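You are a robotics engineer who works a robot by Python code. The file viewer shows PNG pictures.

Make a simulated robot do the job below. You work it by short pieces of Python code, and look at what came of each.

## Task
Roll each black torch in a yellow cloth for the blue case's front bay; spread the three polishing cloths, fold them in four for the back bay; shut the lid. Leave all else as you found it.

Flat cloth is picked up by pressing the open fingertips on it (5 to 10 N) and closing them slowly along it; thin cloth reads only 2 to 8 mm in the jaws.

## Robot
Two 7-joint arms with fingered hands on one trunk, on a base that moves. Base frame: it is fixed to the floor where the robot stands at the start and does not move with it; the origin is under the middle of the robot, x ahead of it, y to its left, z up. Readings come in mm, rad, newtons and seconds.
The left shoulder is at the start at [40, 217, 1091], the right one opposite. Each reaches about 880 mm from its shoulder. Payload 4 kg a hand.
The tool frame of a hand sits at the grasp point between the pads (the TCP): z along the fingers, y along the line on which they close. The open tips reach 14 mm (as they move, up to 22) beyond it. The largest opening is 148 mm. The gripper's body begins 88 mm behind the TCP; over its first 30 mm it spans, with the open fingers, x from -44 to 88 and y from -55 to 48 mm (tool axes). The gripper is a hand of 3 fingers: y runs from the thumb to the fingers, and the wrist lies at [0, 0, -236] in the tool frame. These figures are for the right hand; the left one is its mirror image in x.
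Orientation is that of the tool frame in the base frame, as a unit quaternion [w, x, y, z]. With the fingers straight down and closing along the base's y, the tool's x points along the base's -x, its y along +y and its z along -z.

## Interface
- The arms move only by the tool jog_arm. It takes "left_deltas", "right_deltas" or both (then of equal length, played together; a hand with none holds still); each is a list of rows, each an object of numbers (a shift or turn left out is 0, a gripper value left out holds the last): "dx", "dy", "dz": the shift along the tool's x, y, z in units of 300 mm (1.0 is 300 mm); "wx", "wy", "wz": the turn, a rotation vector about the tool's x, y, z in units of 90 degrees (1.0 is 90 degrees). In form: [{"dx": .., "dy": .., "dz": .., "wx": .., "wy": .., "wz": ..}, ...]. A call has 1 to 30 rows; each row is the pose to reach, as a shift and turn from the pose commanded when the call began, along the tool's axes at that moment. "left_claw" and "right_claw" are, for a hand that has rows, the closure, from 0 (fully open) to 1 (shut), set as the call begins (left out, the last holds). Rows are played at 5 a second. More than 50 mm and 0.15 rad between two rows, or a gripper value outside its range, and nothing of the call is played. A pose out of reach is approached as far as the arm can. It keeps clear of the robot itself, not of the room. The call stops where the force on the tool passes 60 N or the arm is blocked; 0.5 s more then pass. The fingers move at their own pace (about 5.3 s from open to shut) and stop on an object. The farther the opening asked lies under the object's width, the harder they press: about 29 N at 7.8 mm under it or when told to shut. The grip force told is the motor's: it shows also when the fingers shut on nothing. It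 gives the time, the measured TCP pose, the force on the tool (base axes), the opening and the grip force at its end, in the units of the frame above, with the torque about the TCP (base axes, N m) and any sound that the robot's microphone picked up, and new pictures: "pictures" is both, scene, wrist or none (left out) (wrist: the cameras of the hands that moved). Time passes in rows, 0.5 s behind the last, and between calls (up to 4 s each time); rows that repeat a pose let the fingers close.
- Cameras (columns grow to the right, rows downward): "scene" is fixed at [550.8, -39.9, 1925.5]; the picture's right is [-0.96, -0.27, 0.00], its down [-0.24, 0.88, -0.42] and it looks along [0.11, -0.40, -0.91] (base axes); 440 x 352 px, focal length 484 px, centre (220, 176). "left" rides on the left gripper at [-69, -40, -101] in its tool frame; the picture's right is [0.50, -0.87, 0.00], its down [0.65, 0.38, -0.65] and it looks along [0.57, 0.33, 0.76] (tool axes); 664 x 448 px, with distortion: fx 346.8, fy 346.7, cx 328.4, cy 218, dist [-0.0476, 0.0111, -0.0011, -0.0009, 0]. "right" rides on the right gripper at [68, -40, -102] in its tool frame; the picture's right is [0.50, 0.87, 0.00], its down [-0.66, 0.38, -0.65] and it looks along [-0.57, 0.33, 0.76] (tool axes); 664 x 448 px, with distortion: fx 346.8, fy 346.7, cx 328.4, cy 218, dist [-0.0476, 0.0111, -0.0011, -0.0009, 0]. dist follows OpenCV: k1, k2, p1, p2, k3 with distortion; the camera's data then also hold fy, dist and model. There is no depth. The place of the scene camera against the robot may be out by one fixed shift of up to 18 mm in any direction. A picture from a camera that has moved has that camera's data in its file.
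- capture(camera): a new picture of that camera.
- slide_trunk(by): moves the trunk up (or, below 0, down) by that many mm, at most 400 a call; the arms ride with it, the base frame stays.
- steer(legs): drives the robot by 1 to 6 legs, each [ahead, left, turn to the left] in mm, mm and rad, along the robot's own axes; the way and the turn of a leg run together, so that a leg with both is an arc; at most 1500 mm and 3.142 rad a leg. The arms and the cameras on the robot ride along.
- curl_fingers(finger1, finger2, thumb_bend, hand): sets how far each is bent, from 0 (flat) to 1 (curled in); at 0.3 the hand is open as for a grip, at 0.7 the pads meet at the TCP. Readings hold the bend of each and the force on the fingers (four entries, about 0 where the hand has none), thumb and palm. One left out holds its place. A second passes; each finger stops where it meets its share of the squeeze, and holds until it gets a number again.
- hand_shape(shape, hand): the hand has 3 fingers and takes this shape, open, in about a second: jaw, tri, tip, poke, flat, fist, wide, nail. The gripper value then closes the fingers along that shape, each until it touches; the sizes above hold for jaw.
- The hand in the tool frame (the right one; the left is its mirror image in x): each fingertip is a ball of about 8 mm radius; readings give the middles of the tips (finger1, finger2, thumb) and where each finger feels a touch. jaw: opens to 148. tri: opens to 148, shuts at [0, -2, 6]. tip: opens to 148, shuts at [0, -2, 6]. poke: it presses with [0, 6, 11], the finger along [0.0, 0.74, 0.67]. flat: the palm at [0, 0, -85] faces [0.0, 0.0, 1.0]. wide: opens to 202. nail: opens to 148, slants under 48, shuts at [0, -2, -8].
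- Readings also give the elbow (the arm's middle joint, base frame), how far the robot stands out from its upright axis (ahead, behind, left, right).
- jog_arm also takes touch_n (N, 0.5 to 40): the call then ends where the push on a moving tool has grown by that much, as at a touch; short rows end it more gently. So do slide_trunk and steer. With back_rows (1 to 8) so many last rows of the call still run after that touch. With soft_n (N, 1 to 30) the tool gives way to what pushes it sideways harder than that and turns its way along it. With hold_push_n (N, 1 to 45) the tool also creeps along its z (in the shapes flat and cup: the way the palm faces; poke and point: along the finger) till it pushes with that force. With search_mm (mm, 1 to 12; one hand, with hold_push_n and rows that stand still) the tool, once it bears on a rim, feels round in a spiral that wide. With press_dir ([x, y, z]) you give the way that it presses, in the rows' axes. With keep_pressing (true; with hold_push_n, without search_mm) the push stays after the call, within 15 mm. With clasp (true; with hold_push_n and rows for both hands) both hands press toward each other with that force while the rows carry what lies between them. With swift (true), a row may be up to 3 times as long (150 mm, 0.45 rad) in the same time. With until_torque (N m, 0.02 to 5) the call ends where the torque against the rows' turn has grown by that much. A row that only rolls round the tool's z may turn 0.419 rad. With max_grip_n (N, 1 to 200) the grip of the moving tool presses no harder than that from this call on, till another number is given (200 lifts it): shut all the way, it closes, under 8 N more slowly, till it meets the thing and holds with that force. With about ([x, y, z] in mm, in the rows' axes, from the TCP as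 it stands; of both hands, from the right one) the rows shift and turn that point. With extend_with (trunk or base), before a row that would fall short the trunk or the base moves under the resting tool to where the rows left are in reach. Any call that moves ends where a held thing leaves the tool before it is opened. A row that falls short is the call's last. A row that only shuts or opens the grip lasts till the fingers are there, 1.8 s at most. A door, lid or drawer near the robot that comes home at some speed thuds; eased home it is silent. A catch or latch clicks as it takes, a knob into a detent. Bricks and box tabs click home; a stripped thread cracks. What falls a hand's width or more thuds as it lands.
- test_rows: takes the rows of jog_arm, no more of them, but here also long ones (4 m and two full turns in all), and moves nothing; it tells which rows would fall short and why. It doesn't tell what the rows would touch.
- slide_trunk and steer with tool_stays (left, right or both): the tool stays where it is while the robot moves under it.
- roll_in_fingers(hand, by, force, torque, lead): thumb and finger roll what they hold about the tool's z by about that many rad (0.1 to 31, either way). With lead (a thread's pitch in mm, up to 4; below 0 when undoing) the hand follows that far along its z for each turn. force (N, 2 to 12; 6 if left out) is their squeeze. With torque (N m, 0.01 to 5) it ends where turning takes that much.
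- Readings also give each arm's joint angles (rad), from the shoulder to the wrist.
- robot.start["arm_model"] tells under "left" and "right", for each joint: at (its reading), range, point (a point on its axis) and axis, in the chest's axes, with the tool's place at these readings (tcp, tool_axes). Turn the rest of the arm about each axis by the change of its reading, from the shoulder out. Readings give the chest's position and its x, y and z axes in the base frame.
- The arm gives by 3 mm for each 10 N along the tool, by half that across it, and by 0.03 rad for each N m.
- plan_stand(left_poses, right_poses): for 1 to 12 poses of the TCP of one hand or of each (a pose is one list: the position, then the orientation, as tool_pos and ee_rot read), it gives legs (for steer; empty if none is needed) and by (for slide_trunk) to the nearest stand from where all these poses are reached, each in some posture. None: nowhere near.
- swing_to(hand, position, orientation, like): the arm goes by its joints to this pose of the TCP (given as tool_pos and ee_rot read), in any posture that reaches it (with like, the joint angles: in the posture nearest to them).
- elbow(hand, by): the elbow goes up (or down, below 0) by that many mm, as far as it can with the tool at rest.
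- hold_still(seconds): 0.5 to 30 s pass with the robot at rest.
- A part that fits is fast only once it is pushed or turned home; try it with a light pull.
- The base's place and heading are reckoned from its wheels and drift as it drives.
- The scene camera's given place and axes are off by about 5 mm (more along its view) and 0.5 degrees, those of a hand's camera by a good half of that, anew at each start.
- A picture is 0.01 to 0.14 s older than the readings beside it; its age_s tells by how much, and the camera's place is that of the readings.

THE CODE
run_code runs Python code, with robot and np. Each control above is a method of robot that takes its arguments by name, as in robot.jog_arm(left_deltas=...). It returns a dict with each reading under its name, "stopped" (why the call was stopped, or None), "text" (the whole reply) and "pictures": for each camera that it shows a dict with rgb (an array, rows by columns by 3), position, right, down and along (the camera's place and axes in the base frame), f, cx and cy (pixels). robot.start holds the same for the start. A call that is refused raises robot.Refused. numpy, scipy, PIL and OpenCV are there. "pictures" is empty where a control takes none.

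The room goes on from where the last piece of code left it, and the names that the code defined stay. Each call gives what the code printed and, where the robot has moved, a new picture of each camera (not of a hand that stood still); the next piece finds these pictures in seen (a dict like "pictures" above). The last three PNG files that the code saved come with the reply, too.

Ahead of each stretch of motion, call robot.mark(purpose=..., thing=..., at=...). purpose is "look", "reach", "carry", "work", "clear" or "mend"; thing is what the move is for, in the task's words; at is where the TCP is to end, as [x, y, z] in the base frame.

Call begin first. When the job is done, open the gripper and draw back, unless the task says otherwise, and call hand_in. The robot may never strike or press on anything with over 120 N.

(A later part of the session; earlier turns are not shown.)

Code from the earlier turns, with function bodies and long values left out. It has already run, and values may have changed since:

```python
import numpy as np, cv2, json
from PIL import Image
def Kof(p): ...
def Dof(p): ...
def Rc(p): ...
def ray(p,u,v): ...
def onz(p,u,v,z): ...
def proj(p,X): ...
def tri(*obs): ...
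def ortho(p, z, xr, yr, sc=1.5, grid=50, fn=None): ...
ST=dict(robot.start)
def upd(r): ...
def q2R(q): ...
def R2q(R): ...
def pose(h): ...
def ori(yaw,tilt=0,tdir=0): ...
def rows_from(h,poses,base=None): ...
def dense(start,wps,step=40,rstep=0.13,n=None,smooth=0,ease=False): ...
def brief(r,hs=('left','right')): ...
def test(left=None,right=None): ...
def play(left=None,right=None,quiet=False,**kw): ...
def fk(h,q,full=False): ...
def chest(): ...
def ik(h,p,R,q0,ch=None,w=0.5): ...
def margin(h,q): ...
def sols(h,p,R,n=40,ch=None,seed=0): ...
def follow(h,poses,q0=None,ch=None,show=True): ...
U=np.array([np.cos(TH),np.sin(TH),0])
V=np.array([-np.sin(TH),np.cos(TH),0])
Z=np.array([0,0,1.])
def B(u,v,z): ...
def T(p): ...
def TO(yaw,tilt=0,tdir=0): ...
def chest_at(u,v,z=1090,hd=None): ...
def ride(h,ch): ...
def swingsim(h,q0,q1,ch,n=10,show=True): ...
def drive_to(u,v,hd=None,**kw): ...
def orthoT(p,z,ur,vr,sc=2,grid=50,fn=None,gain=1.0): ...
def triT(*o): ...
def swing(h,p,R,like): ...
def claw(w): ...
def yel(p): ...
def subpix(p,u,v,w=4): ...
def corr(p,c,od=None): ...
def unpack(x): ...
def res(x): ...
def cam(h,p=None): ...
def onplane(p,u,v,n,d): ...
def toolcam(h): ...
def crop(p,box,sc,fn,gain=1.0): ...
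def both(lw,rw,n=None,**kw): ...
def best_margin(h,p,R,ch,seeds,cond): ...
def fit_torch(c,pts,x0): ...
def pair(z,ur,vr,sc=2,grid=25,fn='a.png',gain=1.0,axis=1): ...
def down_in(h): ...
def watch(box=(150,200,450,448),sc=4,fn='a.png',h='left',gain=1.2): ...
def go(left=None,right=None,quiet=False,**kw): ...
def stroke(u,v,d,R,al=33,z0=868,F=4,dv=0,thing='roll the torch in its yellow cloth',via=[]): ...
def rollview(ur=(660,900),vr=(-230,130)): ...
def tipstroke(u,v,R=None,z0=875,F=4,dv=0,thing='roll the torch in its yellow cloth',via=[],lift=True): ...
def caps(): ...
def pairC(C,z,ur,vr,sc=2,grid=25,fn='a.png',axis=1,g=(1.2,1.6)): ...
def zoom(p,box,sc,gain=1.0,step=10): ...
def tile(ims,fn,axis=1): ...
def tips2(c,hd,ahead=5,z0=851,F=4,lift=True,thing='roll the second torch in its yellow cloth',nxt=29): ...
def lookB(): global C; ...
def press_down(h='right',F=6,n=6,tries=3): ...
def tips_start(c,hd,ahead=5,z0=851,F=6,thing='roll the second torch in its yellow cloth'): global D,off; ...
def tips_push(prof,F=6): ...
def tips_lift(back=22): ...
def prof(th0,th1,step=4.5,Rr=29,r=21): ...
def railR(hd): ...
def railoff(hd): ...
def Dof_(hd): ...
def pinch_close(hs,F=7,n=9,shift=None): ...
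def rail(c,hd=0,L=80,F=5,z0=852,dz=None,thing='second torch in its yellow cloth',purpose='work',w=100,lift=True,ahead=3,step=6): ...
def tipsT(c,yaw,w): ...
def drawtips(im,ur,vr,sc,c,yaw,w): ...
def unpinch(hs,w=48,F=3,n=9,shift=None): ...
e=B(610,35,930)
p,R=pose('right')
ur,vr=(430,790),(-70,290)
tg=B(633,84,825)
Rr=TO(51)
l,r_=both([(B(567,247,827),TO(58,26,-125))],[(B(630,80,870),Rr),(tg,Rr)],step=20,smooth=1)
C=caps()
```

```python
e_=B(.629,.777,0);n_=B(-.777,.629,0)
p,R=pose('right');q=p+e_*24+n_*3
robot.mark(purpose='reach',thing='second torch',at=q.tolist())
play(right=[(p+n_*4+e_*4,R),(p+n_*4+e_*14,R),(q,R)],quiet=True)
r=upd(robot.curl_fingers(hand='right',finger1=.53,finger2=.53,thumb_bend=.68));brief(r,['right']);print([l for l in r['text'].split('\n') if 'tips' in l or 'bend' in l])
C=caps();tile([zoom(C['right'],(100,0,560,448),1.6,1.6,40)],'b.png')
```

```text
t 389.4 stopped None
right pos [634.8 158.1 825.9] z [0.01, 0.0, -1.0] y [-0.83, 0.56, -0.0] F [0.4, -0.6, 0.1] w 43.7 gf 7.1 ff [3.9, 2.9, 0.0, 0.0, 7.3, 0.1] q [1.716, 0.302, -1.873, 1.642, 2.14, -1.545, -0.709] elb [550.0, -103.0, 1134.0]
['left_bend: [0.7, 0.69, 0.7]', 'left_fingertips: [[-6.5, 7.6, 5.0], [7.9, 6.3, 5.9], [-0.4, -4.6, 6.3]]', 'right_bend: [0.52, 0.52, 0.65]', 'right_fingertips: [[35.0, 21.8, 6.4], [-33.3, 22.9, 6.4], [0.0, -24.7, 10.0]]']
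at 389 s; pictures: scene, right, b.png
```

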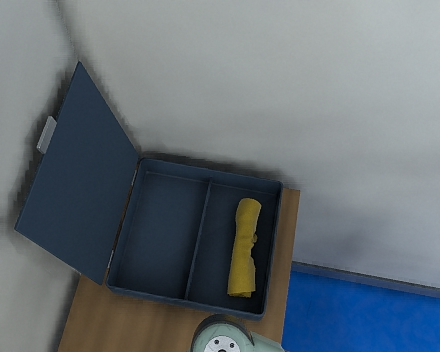

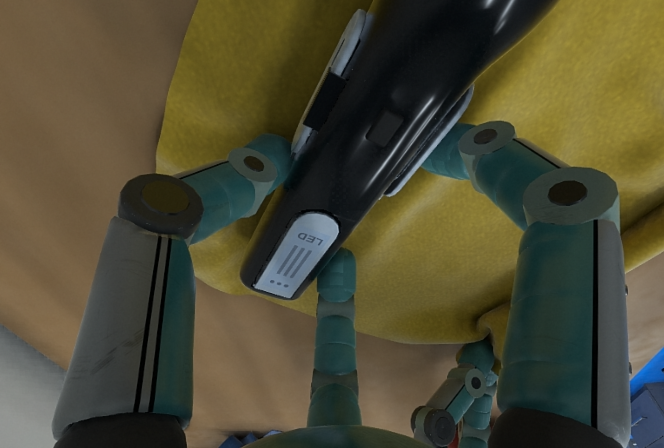

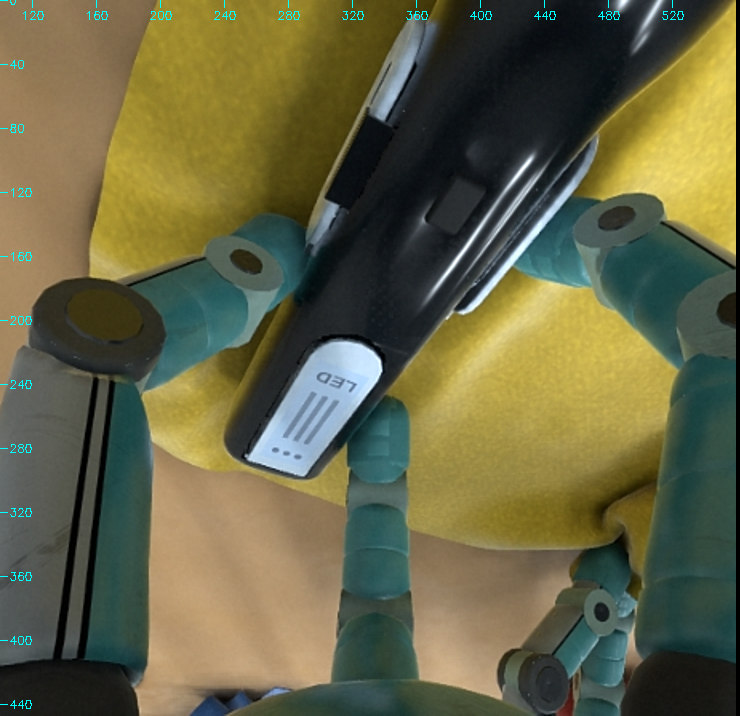

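```python
p,R=pose('right');q=p+n_*60
robot.mark(purpose='carry',thing='second torch',at=q.tolist())
go(right=dense((p,R),[(p+Z*22,R),(q+Z*22,R),(q+Z*1,R)],step=12,smooth=1))
r=upd(robot.curl_fingers(hand='right',finger1=.49,finger2=.49,thumb_bend=.54))
e=B(480,50,900)
robot.mark(purpose='reach',thing='corner of the second yellow cloth',at=e.tolist())
p,R=pose('right')
l,r_=both([pose('left')],[(p+Z*55,R),(B(540,80,905),TO(45)),(e,TO(20))],step=25,smooth=1)
go(right=r_,quiet=True)
C=caps();pairC(C,803,(400,780),(-80,300),2.1,25,'a.png');tile([zoom(C['left'],(200,0,664,448),1.6,1.3,40),zoom(C['right'],(0,0,664,448),1.6,1.6,40)],'b.png')
```

```text
t 391.7 stopped None
right pos [583.9 192.7 830.3] z [0.0, 0.0, -1.0] y [-0.83, 0.55, -0.0] F [0.1, -0.3, 7.3] w 41.6 gf 10.7 ff [6.1, 5.1, 0.1, 0.0, 10.3, 0.0] q [1.749, 0.227, -1.885, 1.77, 2.124, -1.508, -0.531] elb [551.0, -76.0, 1147.0]
  > right joints allow a turn about the tool's z of: [4.189, -3.142]
at 396 s; pictures: scene, right, a.png, b.png
```

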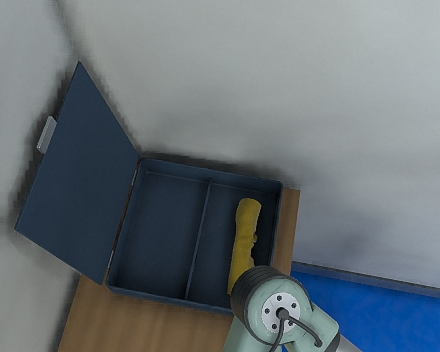

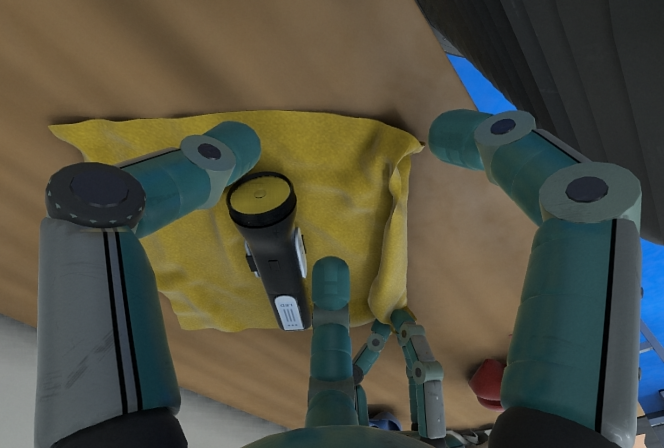

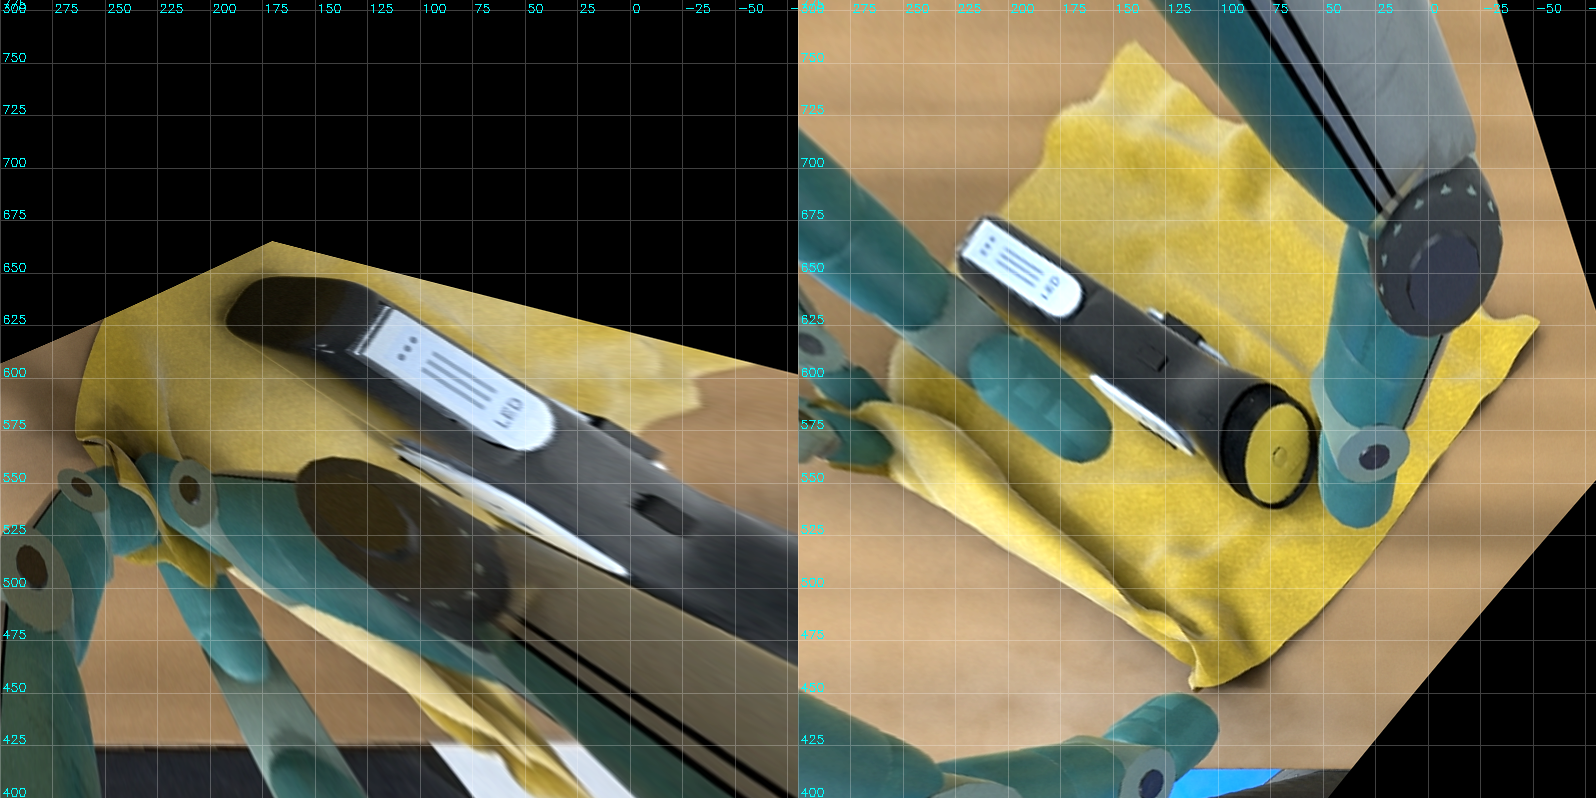

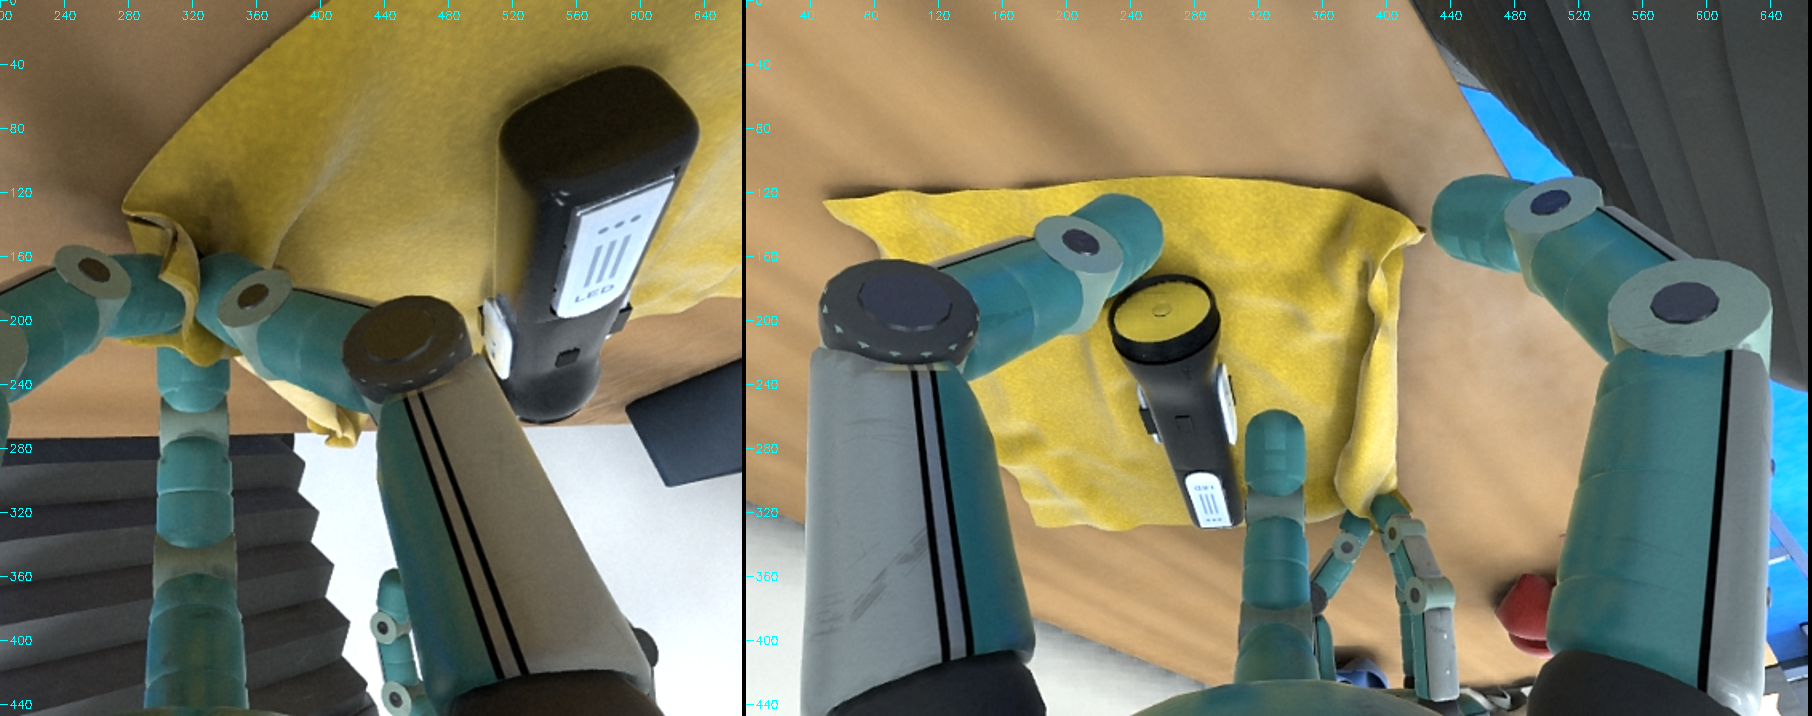

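```python
tile([zoom(C['right'],(350,105,440,215),7,1.6,10),zoom(C['left'],(370,235,440,290),11,1.2,10)],'a.png')
Image.fromarray(orthoT(C['right'],820,(430,700),(20,290),3.4,25,None,1.6)).save('b.png')
```

```text
at 396 s; pictures: a.png, b.png
```

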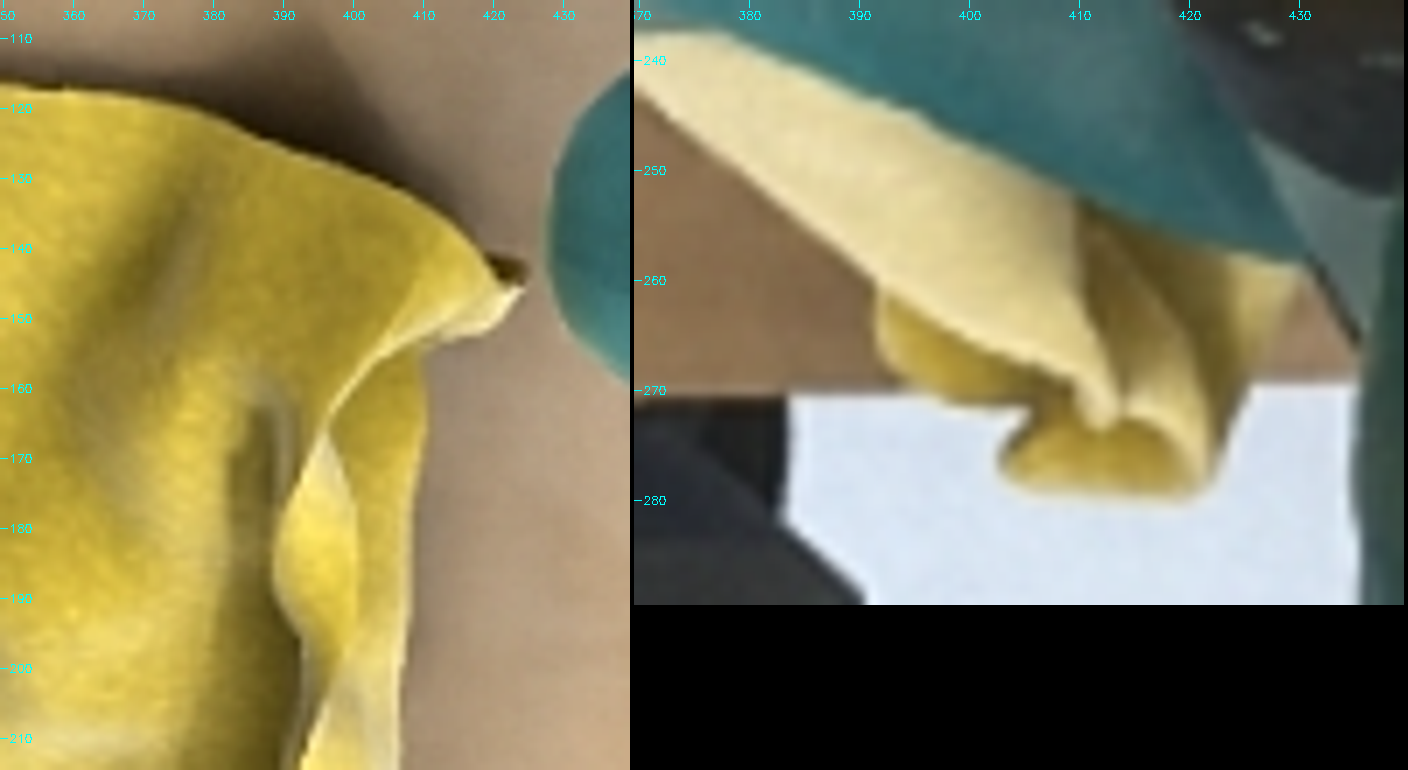

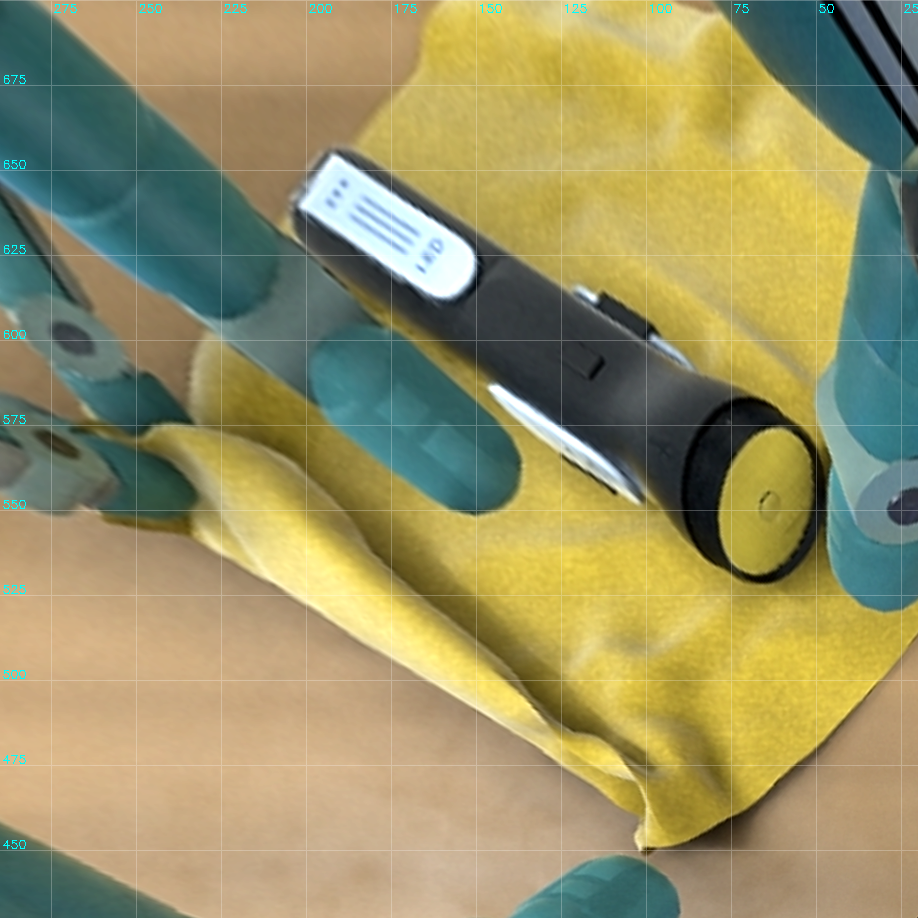

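```python
print(triT((C['right'],424,145),(C['left'],403,277)))
print(triT((C['right'],405,153),(C['left'],413,273)))
print(triT((C['right'],412,133),(C['left'],421,278)))
print(triT((C['right'],389,185),(C['left'],412,274)))
print(triT((C['right'],410,160),(C['left'],392,264)))
print(T(onz(C['right'],48,125,803)))
```

```text
(array([450.8, 100.8, 819.1]), [1.5, 1.5])
(array([462. ,  98.7, 819.3]), [0.8, 0.8])
(array([453.5,  86. , 822.5]), [3.7, 3.7])
(array([478.4, 112.3, 823.9]), [3.3, 3.3])
(array([461.6, 114.1, 809.2]), [2.6, 2.6])
[626.2 -53.1 803. ]
at 396 s; pictures: none, as the robot has not moved
```

```python
tg=B(458,97,819);Rr=TO(95)
robot.mark(purpose='reach',thing='corner of the second yellow cloth',at=tg.tolist())
go(right=dense(pose('right'),[(B(460,92,868),TO(85)),(B(458,97,845),Rr),(tg,Rr)],step=22,smooth=1),right_claw=claw(36))
C=caps();tile([zoom(C['left'],(330,180,500,350),4,1.2,20),zoom(C['right'],(180,60,500,330),2.6,1.6,20)],'a.png')
```

```text
t 398.6 stopped None
right pos [448.  136.9 818.8] z [-0.0, -0.0, -1.0] y [-0.99, -0.17, 0.0] F [-0.2, -0.4, 0.3] w 35.9 gf 0.0 ff [0.0, 0.0, 0.0, 0.0, 0.1, 0.1] q [1.712, 0.323, -1.864, 2.335, 1.953, -1.552, -0.77] elb [549.0, -110.0, 1133.0]
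  > right joints allow a turn about the tool's z of: [4.014, -2.967]
at 399 s; pictures: scene, right, a.png
```

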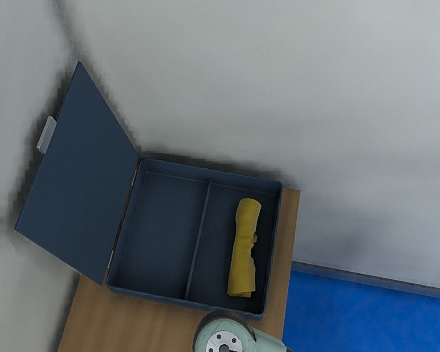

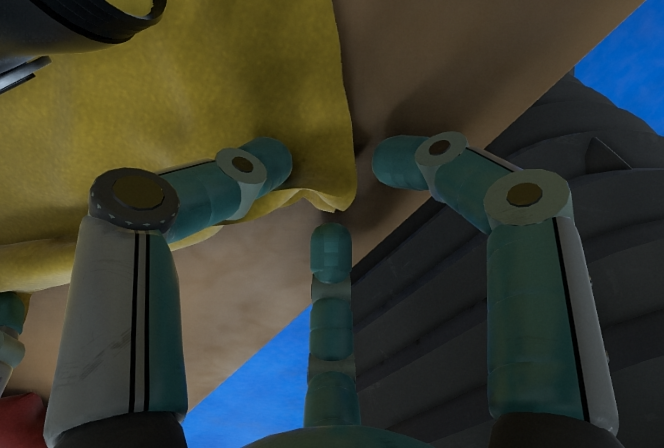

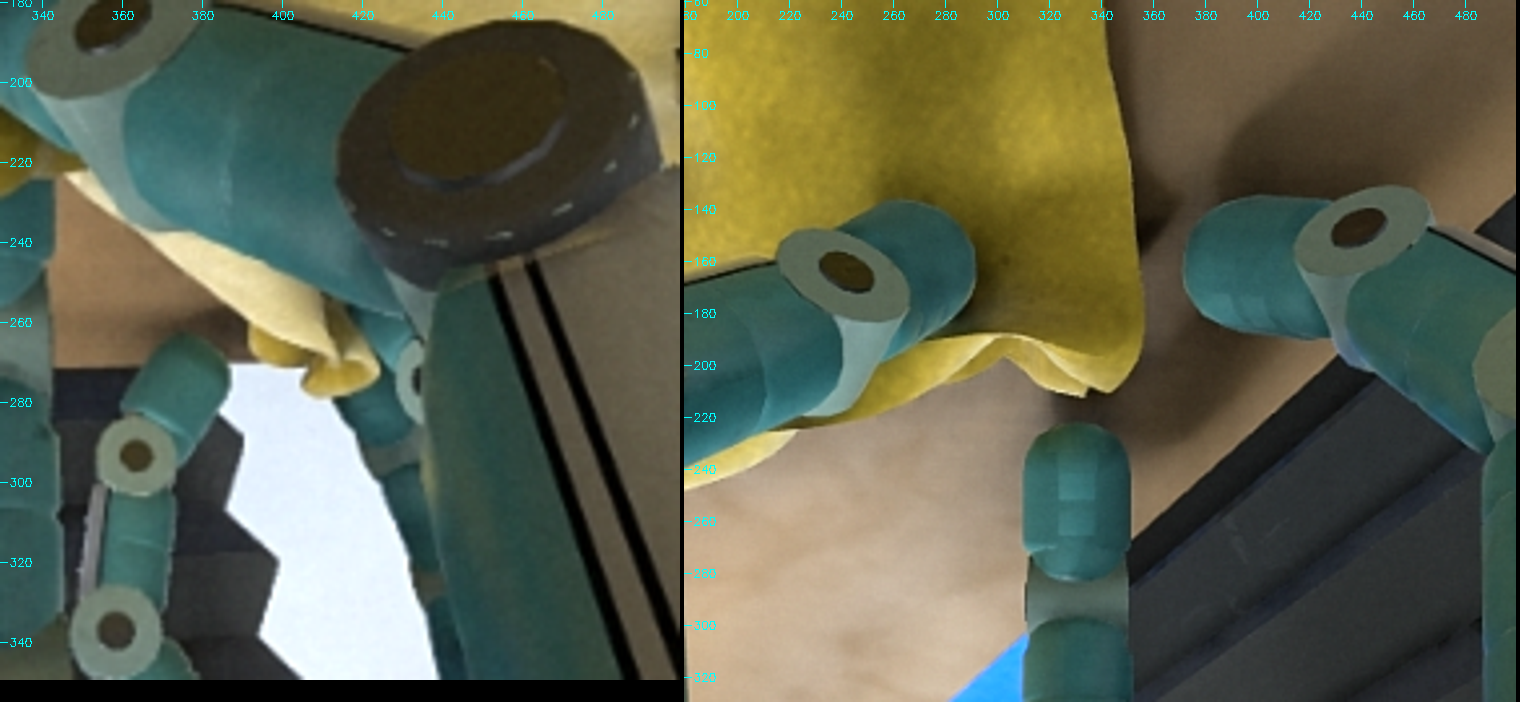

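```python
p,R=pose('right');q=B(459,96,816.5)
play(right=[(q,R)]*8,right_claw=1.0,quiet=True)
A0=np.array([552,65.]);ea=np.array([.579,.815]);fa=np.array([.815,-.579])
def AX(a,f,z): x=A0+ea*a+fa*f;return B(x[0],x[1],z)
el,er=AX(160,-62,880),AX(-36,-62,882)
robot.mark(purpose='work',thing='fold the second yellow cloth over its torch',at=er.tolist())
l,r_=both([(AX(158,-85,850),TO(56,22,-125)),(el,TO(55,15,-125))],[(AX(-32,-90,848),TO(88)),(er,TO(78))],step=14,smooth=1)
go(l,r_)
C=caps();tile([zoom(C['left'],(200,0,664,448),1.8,1.3,40),zoom(C['right'],(0,0,464,448),1.8,1.6,40)],'b.png')
```

```text
t 402.6 stopped None
left pos [572.3 279.9 880.1] z [-0.13, -0.23, -0.96] y [-0.87, 0.5, 0.0] F [-2.2, -2.0, -1.1] w 0.0 gf 28.7 ff [0.0, 0.0, 0.1, 0.0, 0.1, 0.1] q [1.656, 0.562, -1.632, 1.815, -1.787, 1.656, 0.117] elb [462.0, 576.0, 1117.0]
right pos [472.7 111.7 881.5] z [-0.0, 0.01, -1.0] y [-0.99, 0.13, 0.0] F [2.0, 2.1, -0.8] w 0.0 gf 14.1 ff [0.0, 0.1, 0.1, 0.0, 0.0, 0.1] q [1.895, 0.442, -1.836, 2.316, 2.152, -1.52, -0.667] elb [527.0, -154.0, 1194.0]
  > left joints allow a turn about the tool's z of: [2.967, -2.967]
  > right joints allow a turn about the tool's z of: [4.363, -3.142]
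at 403 s; pictures: scene, right, left, b.png
```

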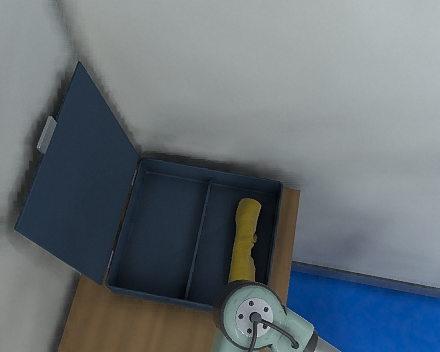

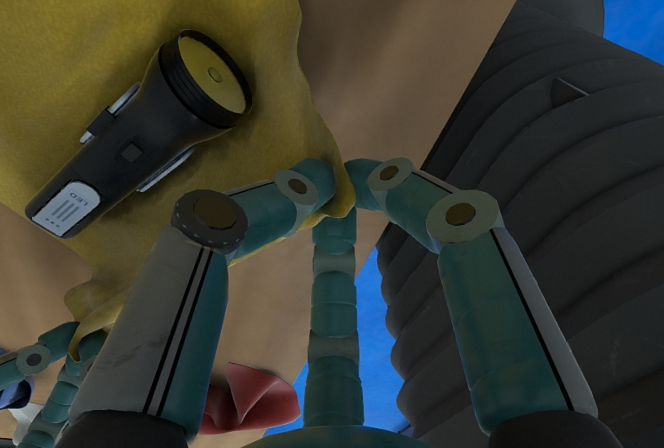

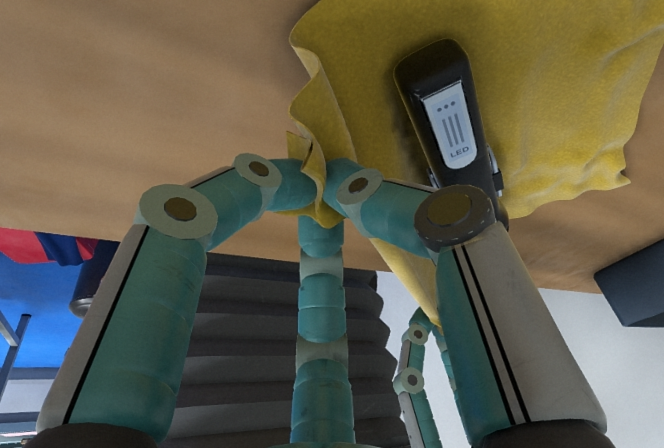

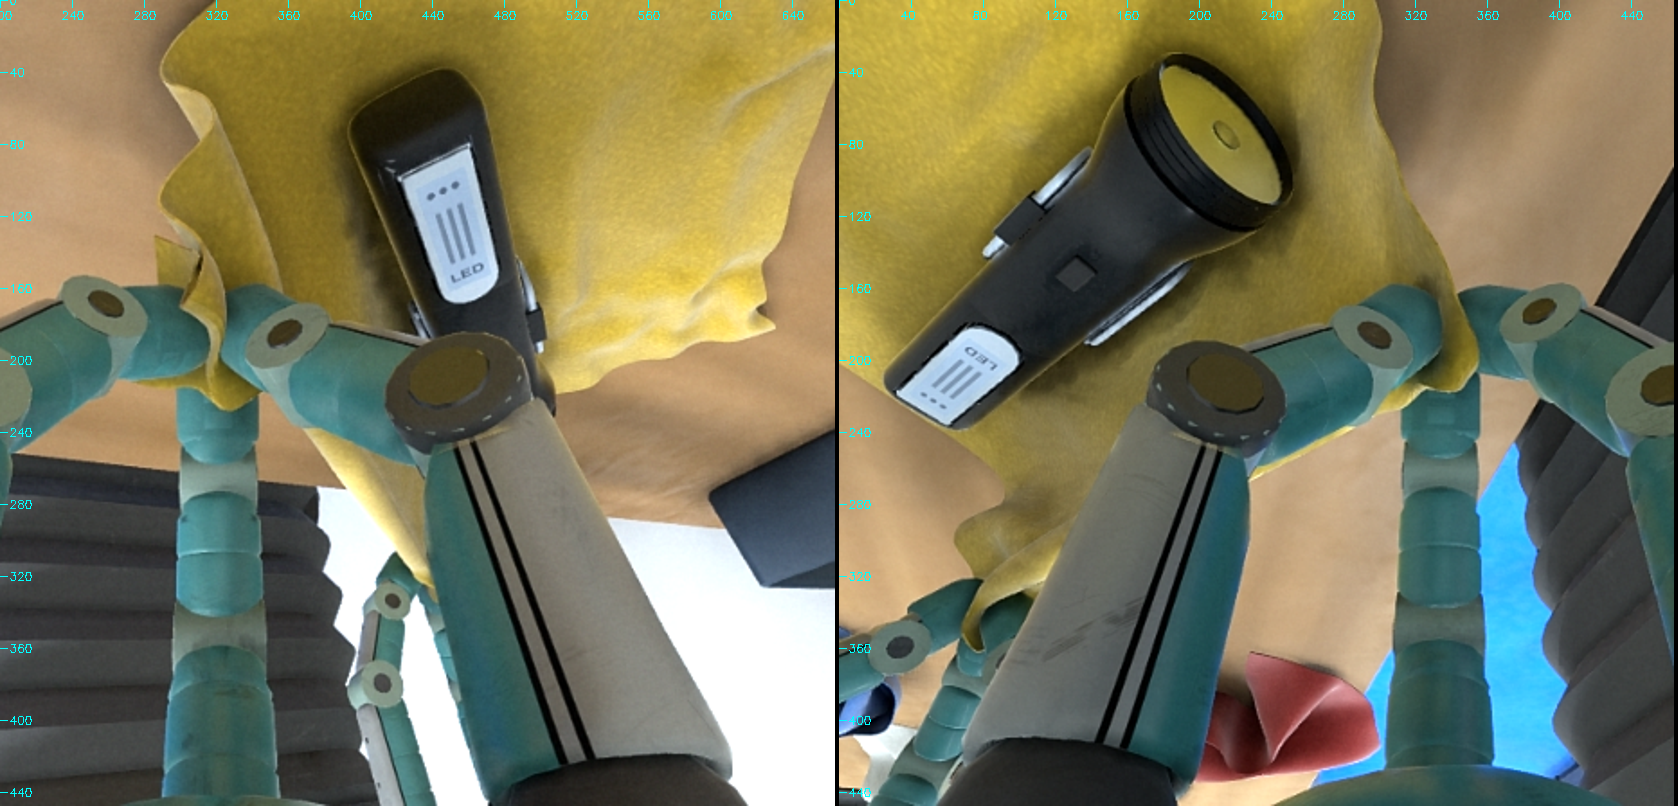

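```python
path=[(-35,893),(-8,895),(22,880),(35,853),(33,829)]
lw=[(AX(163+2*i/4,f,z),TO(55,15,-125)) for i,(f,z) in enumerate(path)]
rw=[(AX(-32+2*i/4,f,z+1),TO(78-4*i,3*i,55)) for i,(f,z) in enumerate(path)]
robot.mark(purpose='work',thing='fold the second yellow cloth over its torch',at=rw[-1][0].tolist())
l,r_=both(lw,rw,step=11,smooth=1)
go(l,r_)
C=caps();tile([zoom(C['left'],(100,0,664,448),1.6,1.3,40),zoom(C['right'],(0,0,564,448),1.6,1.6,40)],'b.png')
```

```text
t 406.0 stopped None
left pos [657.4 236.5 828.7] z [-0.13, -0.22, -0.97] y [-0.87, 0.5, 0.0] F [-1.8, -1.0, 0.1] w 0.0 gf 28.6 ff [0.0, 0.1, 0.0, 0.0, 0.1, 0.0] q [1.573, 0.328, -1.682, 1.372, -1.787, 1.618, -0.089] elb [500.0, 499.0, 1089.0]
right pos [558.5  67.6 829.9] z [0.11, 0.18, -0.98] y [-0.92, 0.39, -0.03] F [0.9, 0.5, 2.8] w 0.0 gf 13.8 ff [0.0, 0.0, 0.0, 0.0, 0.1, 0.0] q [1.688, 0.724, -1.827, 2.22, 1.82, -1.417, -0.73] elb [499.0, -247.0, 1118.0]
  > left joints allow a turn about the tool's z of: [2.793, -3.491]
  > right joints allow a turn about the tool's z of: [3.84, -2.269]
at 406 s; pictures: scene, right, left, b.png
```

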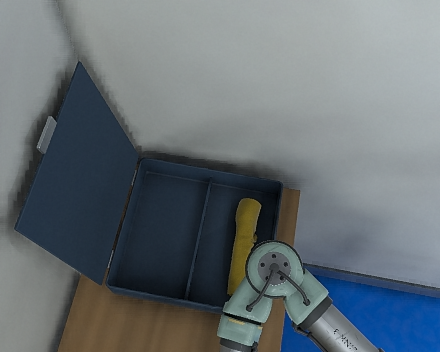

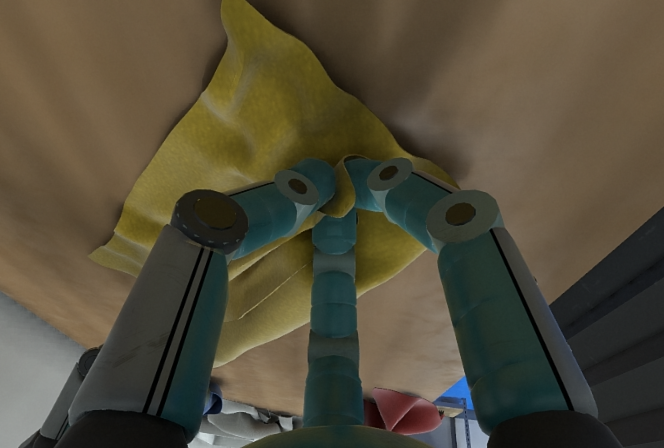

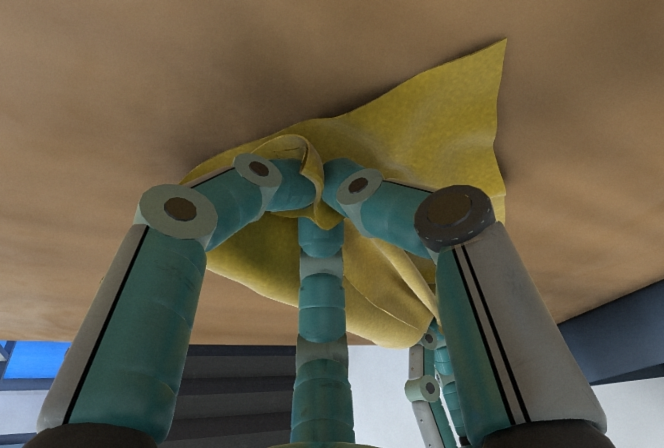

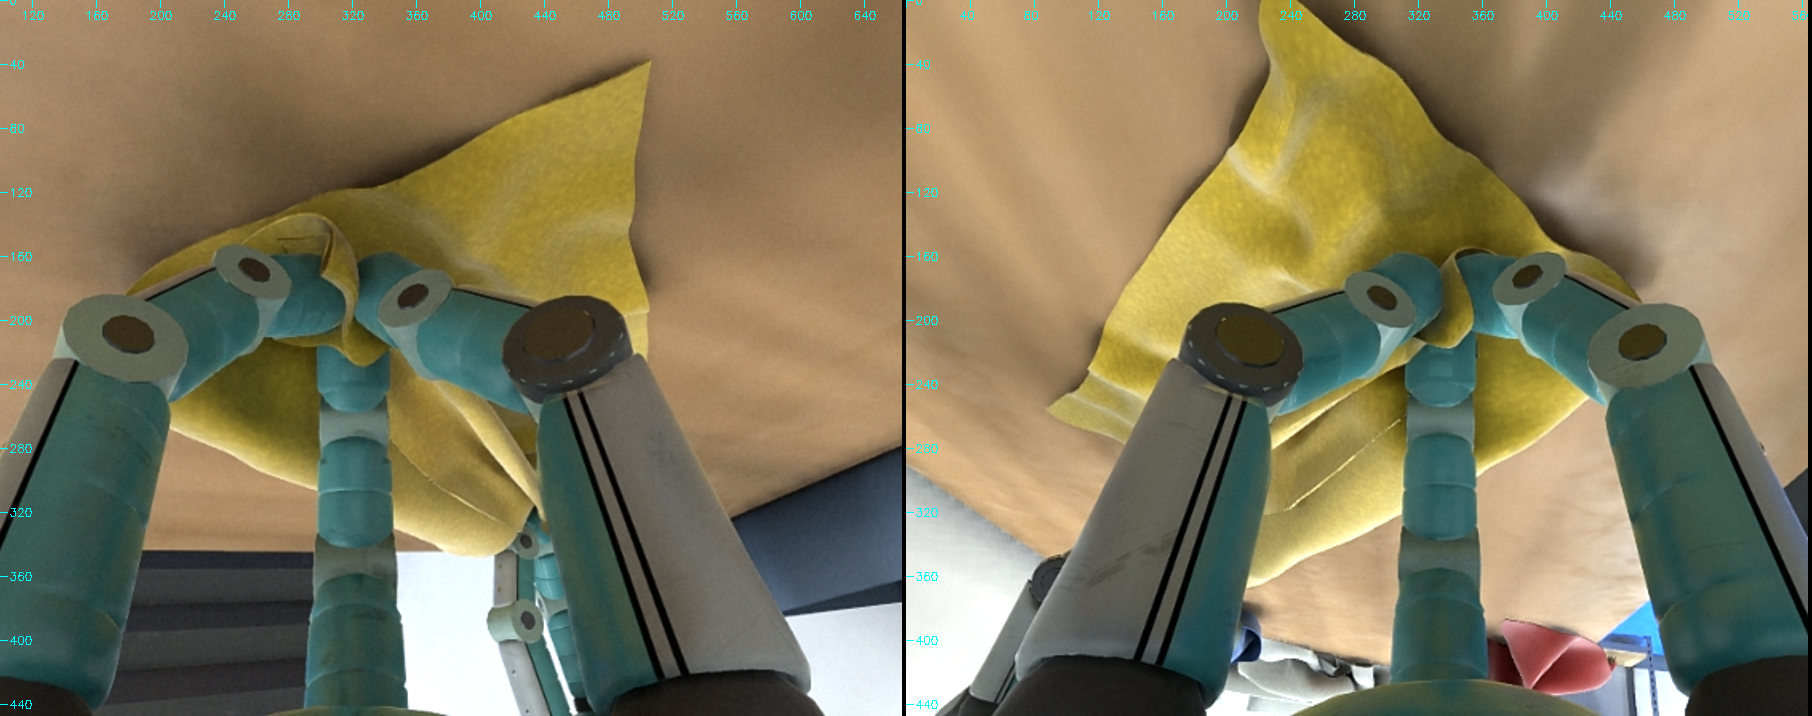

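```python
(pl,Rl),(pr,Rr)=pose('left'),pose('right');f_=B(*fa,0);e_=B(*ea,0)
ql,qr=pl-Z*8+f_*2,pr-Z*7+f_*3-e_*2
robot.mark(purpose='work',thing='fold the second yellow cloth over its torch',at=qr.tolist())
play([(pl-Z*4,Rl),(ql,Rl)],[(pr-Z*3+f_*2,Rr),(qr,Rr)],quiet=True)
play([(ql+f_*k*1.2,Rl) for k in range(1,7)],[(qr+f_*k*1.2,Rr) for k in range(1,7)],left_claw=claw(26),right_claw=claw(26))
ql,qr=pose('left')[0],pose('right')[0]
robot.mark(purpose='clear',thing='second yellow cloth',at=AX(-45,25,915).tolist())
l,r_=both([(ql+Z*25+e_*6+f_*4,Rl),(AX(235,25,910),TO(75,12,-125))],[(qr+Z*25-e_*6+f_*4,Rr),(AX(-45,20,915),TO(45,8,55))],step=16,smooth=1)
go(l,r_,quiet=True)
C=caps();pairC(C,815,(470,790),(-80,280),2.2,25,'a.png');tile([zoom(C['left'],(130,40,530,400),2.1,1.3,40),zoom(C['right'],(130,40,530,400),2.1,1.6,40)],'b.png')
```

```text
t 409.5 stopped None
left pos [665.4 234.1 820.5] z [-0.13, -0.23, -0.97] y [-0.87, 0.5, -0.0] F [-1.2, -0.5, 0.2] w 25.7 gf 0.1 ff [0.0, 0.0, 0.0, 0.1, 0.0, 0.1] q [1.56, 0.305, -1.689, 1.321, -1.787, 1.611, -0.117] elb [503.0, 491.0, 1084.0]
right pos [566.1  60.2 822.6] z [0.11, 0.18, -0.98] y [-0.92, 0.39, -0.03] F [-0.3, -0.5, -0.4] w 27.0 gf 0.0 ff [0.0, 0.0, 0.0, 0.0, 0.0, 0.0] q [1.667, 0.745, -1.827, 2.199, 1.801, -1.41, -0.77] elb [496.0, -253.0, 1112.0]
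  > left joints allow a turn about the tool's z of: [2.793, -3.491]
  > right joints allow a turn about the tool's z of: [3.84, -2.269]
at 412 s; pictures: scene, right, left, a.png, b.png
```

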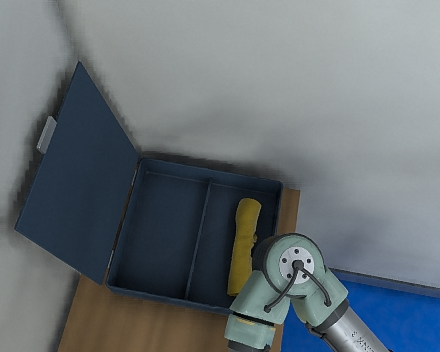

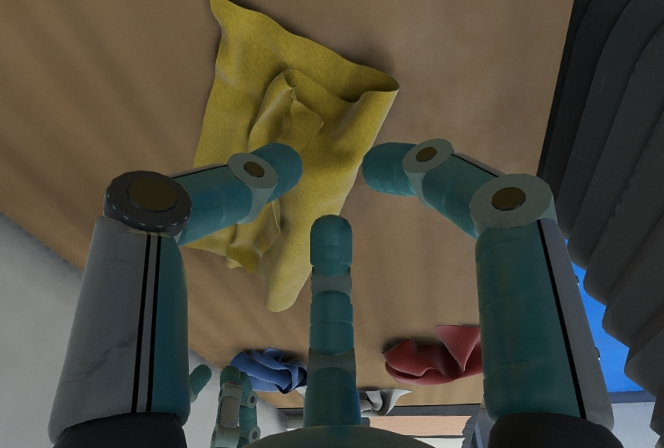

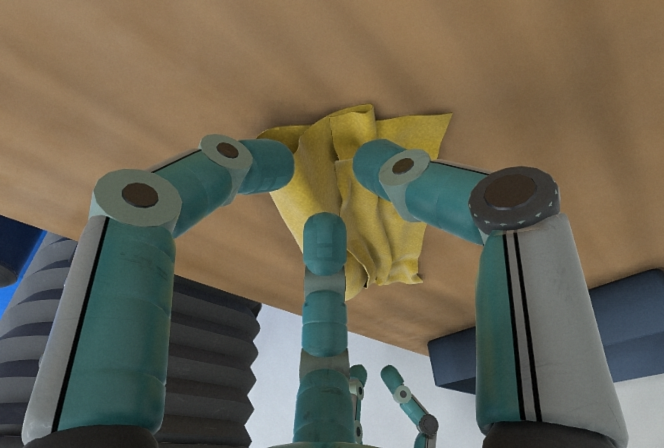

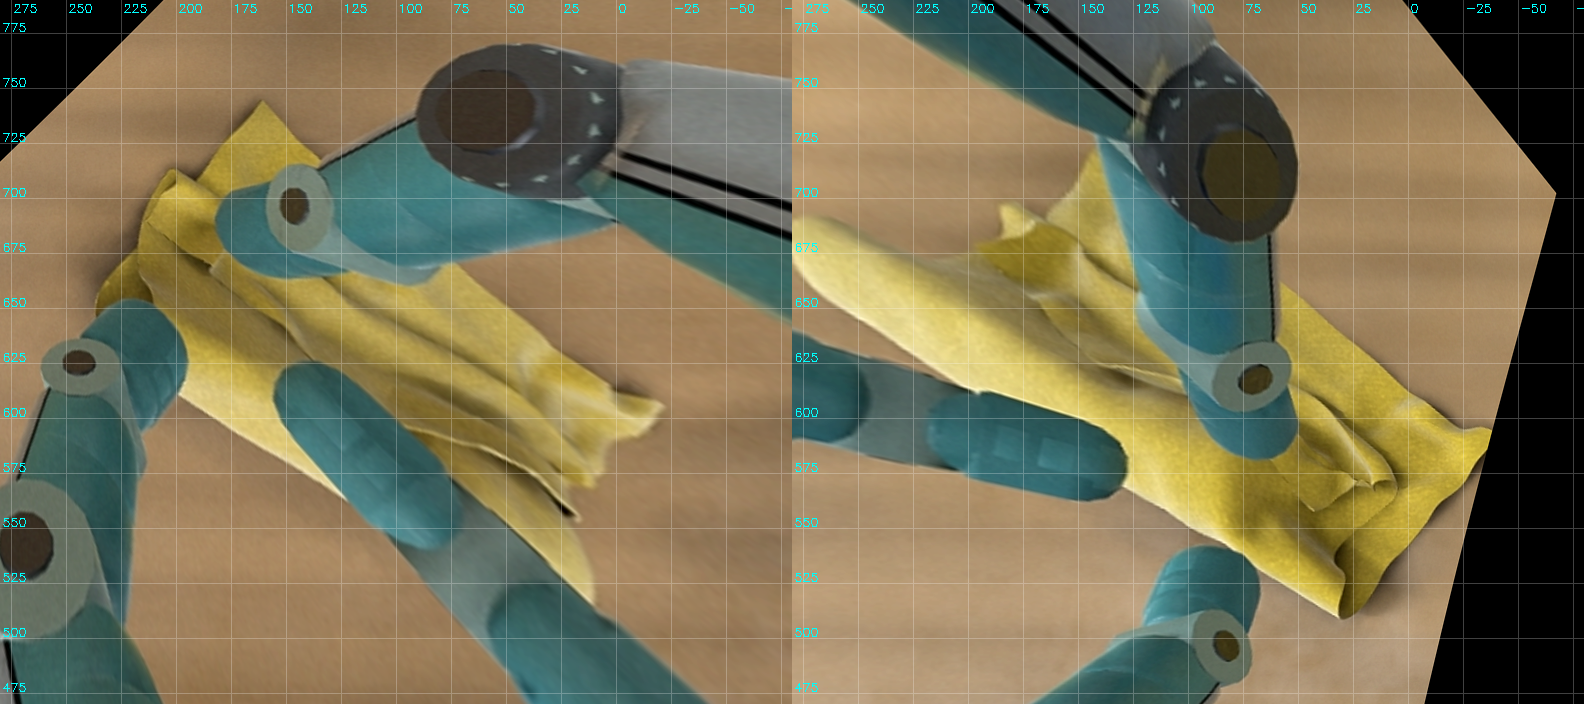

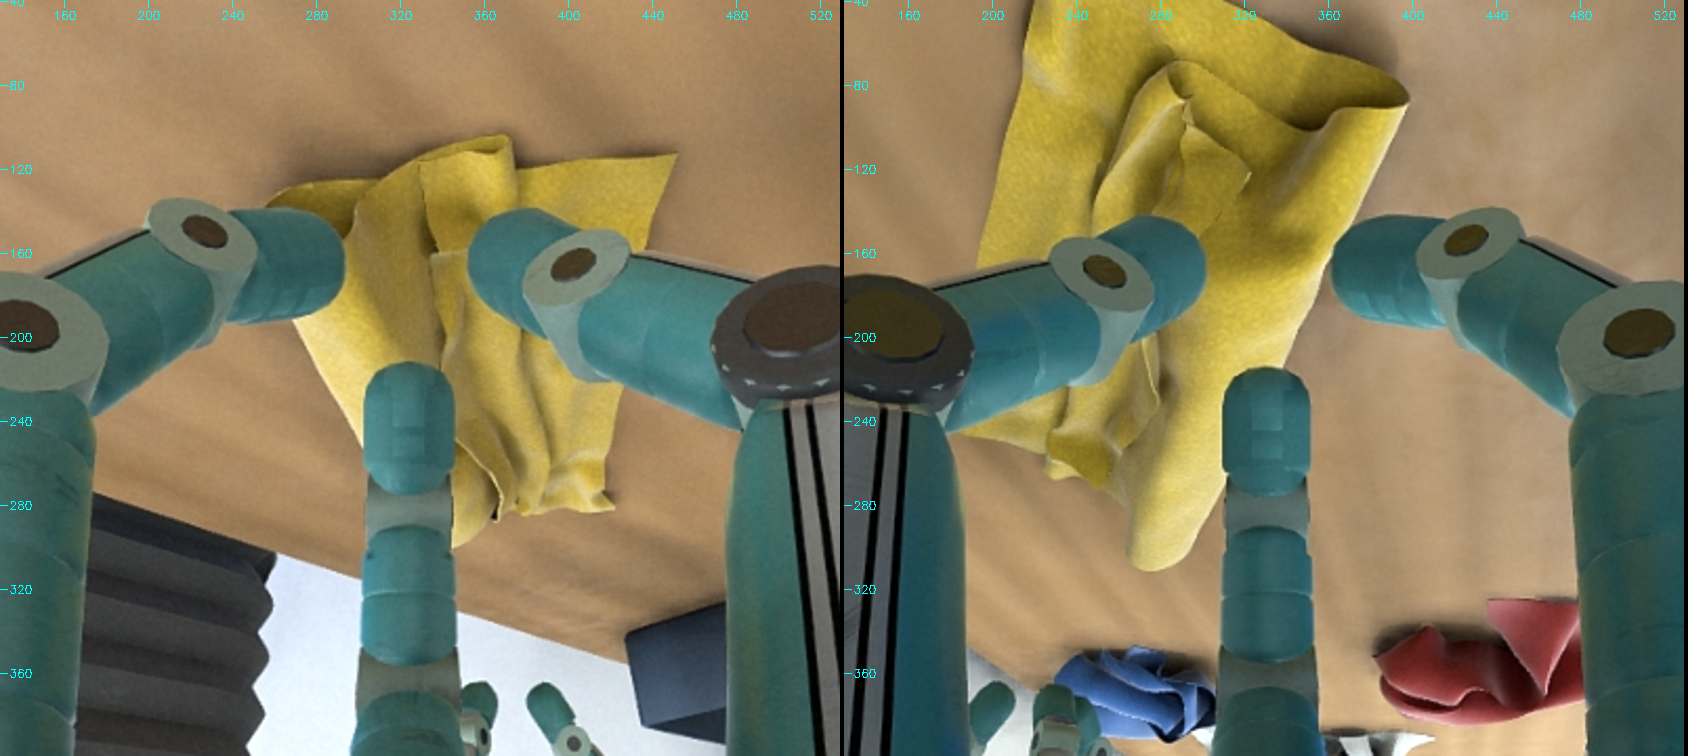

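```python
def orthoA(p,z,ar,fr,sc=3,gain=1.0,grid=20):
    H=int((fr[1]-fr[0])*sc);W=int((ar[1]-ar[0])*sc);vv,uu=np.mgrid[0:H,0:W]
    a=ar[1]-uu.ravel()/sc;f=fr[1]-vv.ravel()/sc;x=A0+np.outer(a,ea)+np.outer(f,fa)
    X=np.outer(x[:,0],U)+np.outer(x[:,1],V)+Z*z;m=proj(p,X).astype(np.float32)
    im=np.ascontiguousarray(np.clip(cv2.remap(p['rgb'],m[:,0].reshape(H,W),m[:,1].reshape(H,W),cv2.INTER_CUBIC)*gain,0,255).astype(np.uint8));ov=im.copy()
    for g in range(-400,400,grid):
        cv2.line(ov,(0,int((fr[1]-g)*sc)),(W,int((fr[1]-g)*sc)),(255,255,255),1);cv2.line(ov,(int((ar[1]-g)*sc),0),(int((ar[1]-g)*sc),H),(255,255,255),1)
    im=cv2.addWeighted(ov,.22,im,.78,0)
    for g in range(-400,400,grid):
        cv2.putText(im,str(g),(2,int((fr[1]-g)*sc)-2),0,.4,(0,255,255),1);cv2.putText(im,str(g),(int((ar[1]-g)*sc)+2,12),0,.4,(0,255,255),1)
    return im
def viewA(z=822,ar=(-80,230),fr=(-60,130),sc=2.7,fn='a.png'):
    tile([orthoA(C['left'],z,ar,fr,sc,1.25),orthoA(C['right'],z,ar,fr,sc,1.6)],fn)
viewA()
for h in C: x=T(C[h]['position']);print(h,(x[:2]-A0)@ea,(x[:2]-A0)@fa,x[2])
```

```text
left 329.5216081888722 39.781696281947866 993.062987556829
right -133.78601191846067 48.69609444301473 1006.48768224589
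at 412 s; pictures: a.png
```

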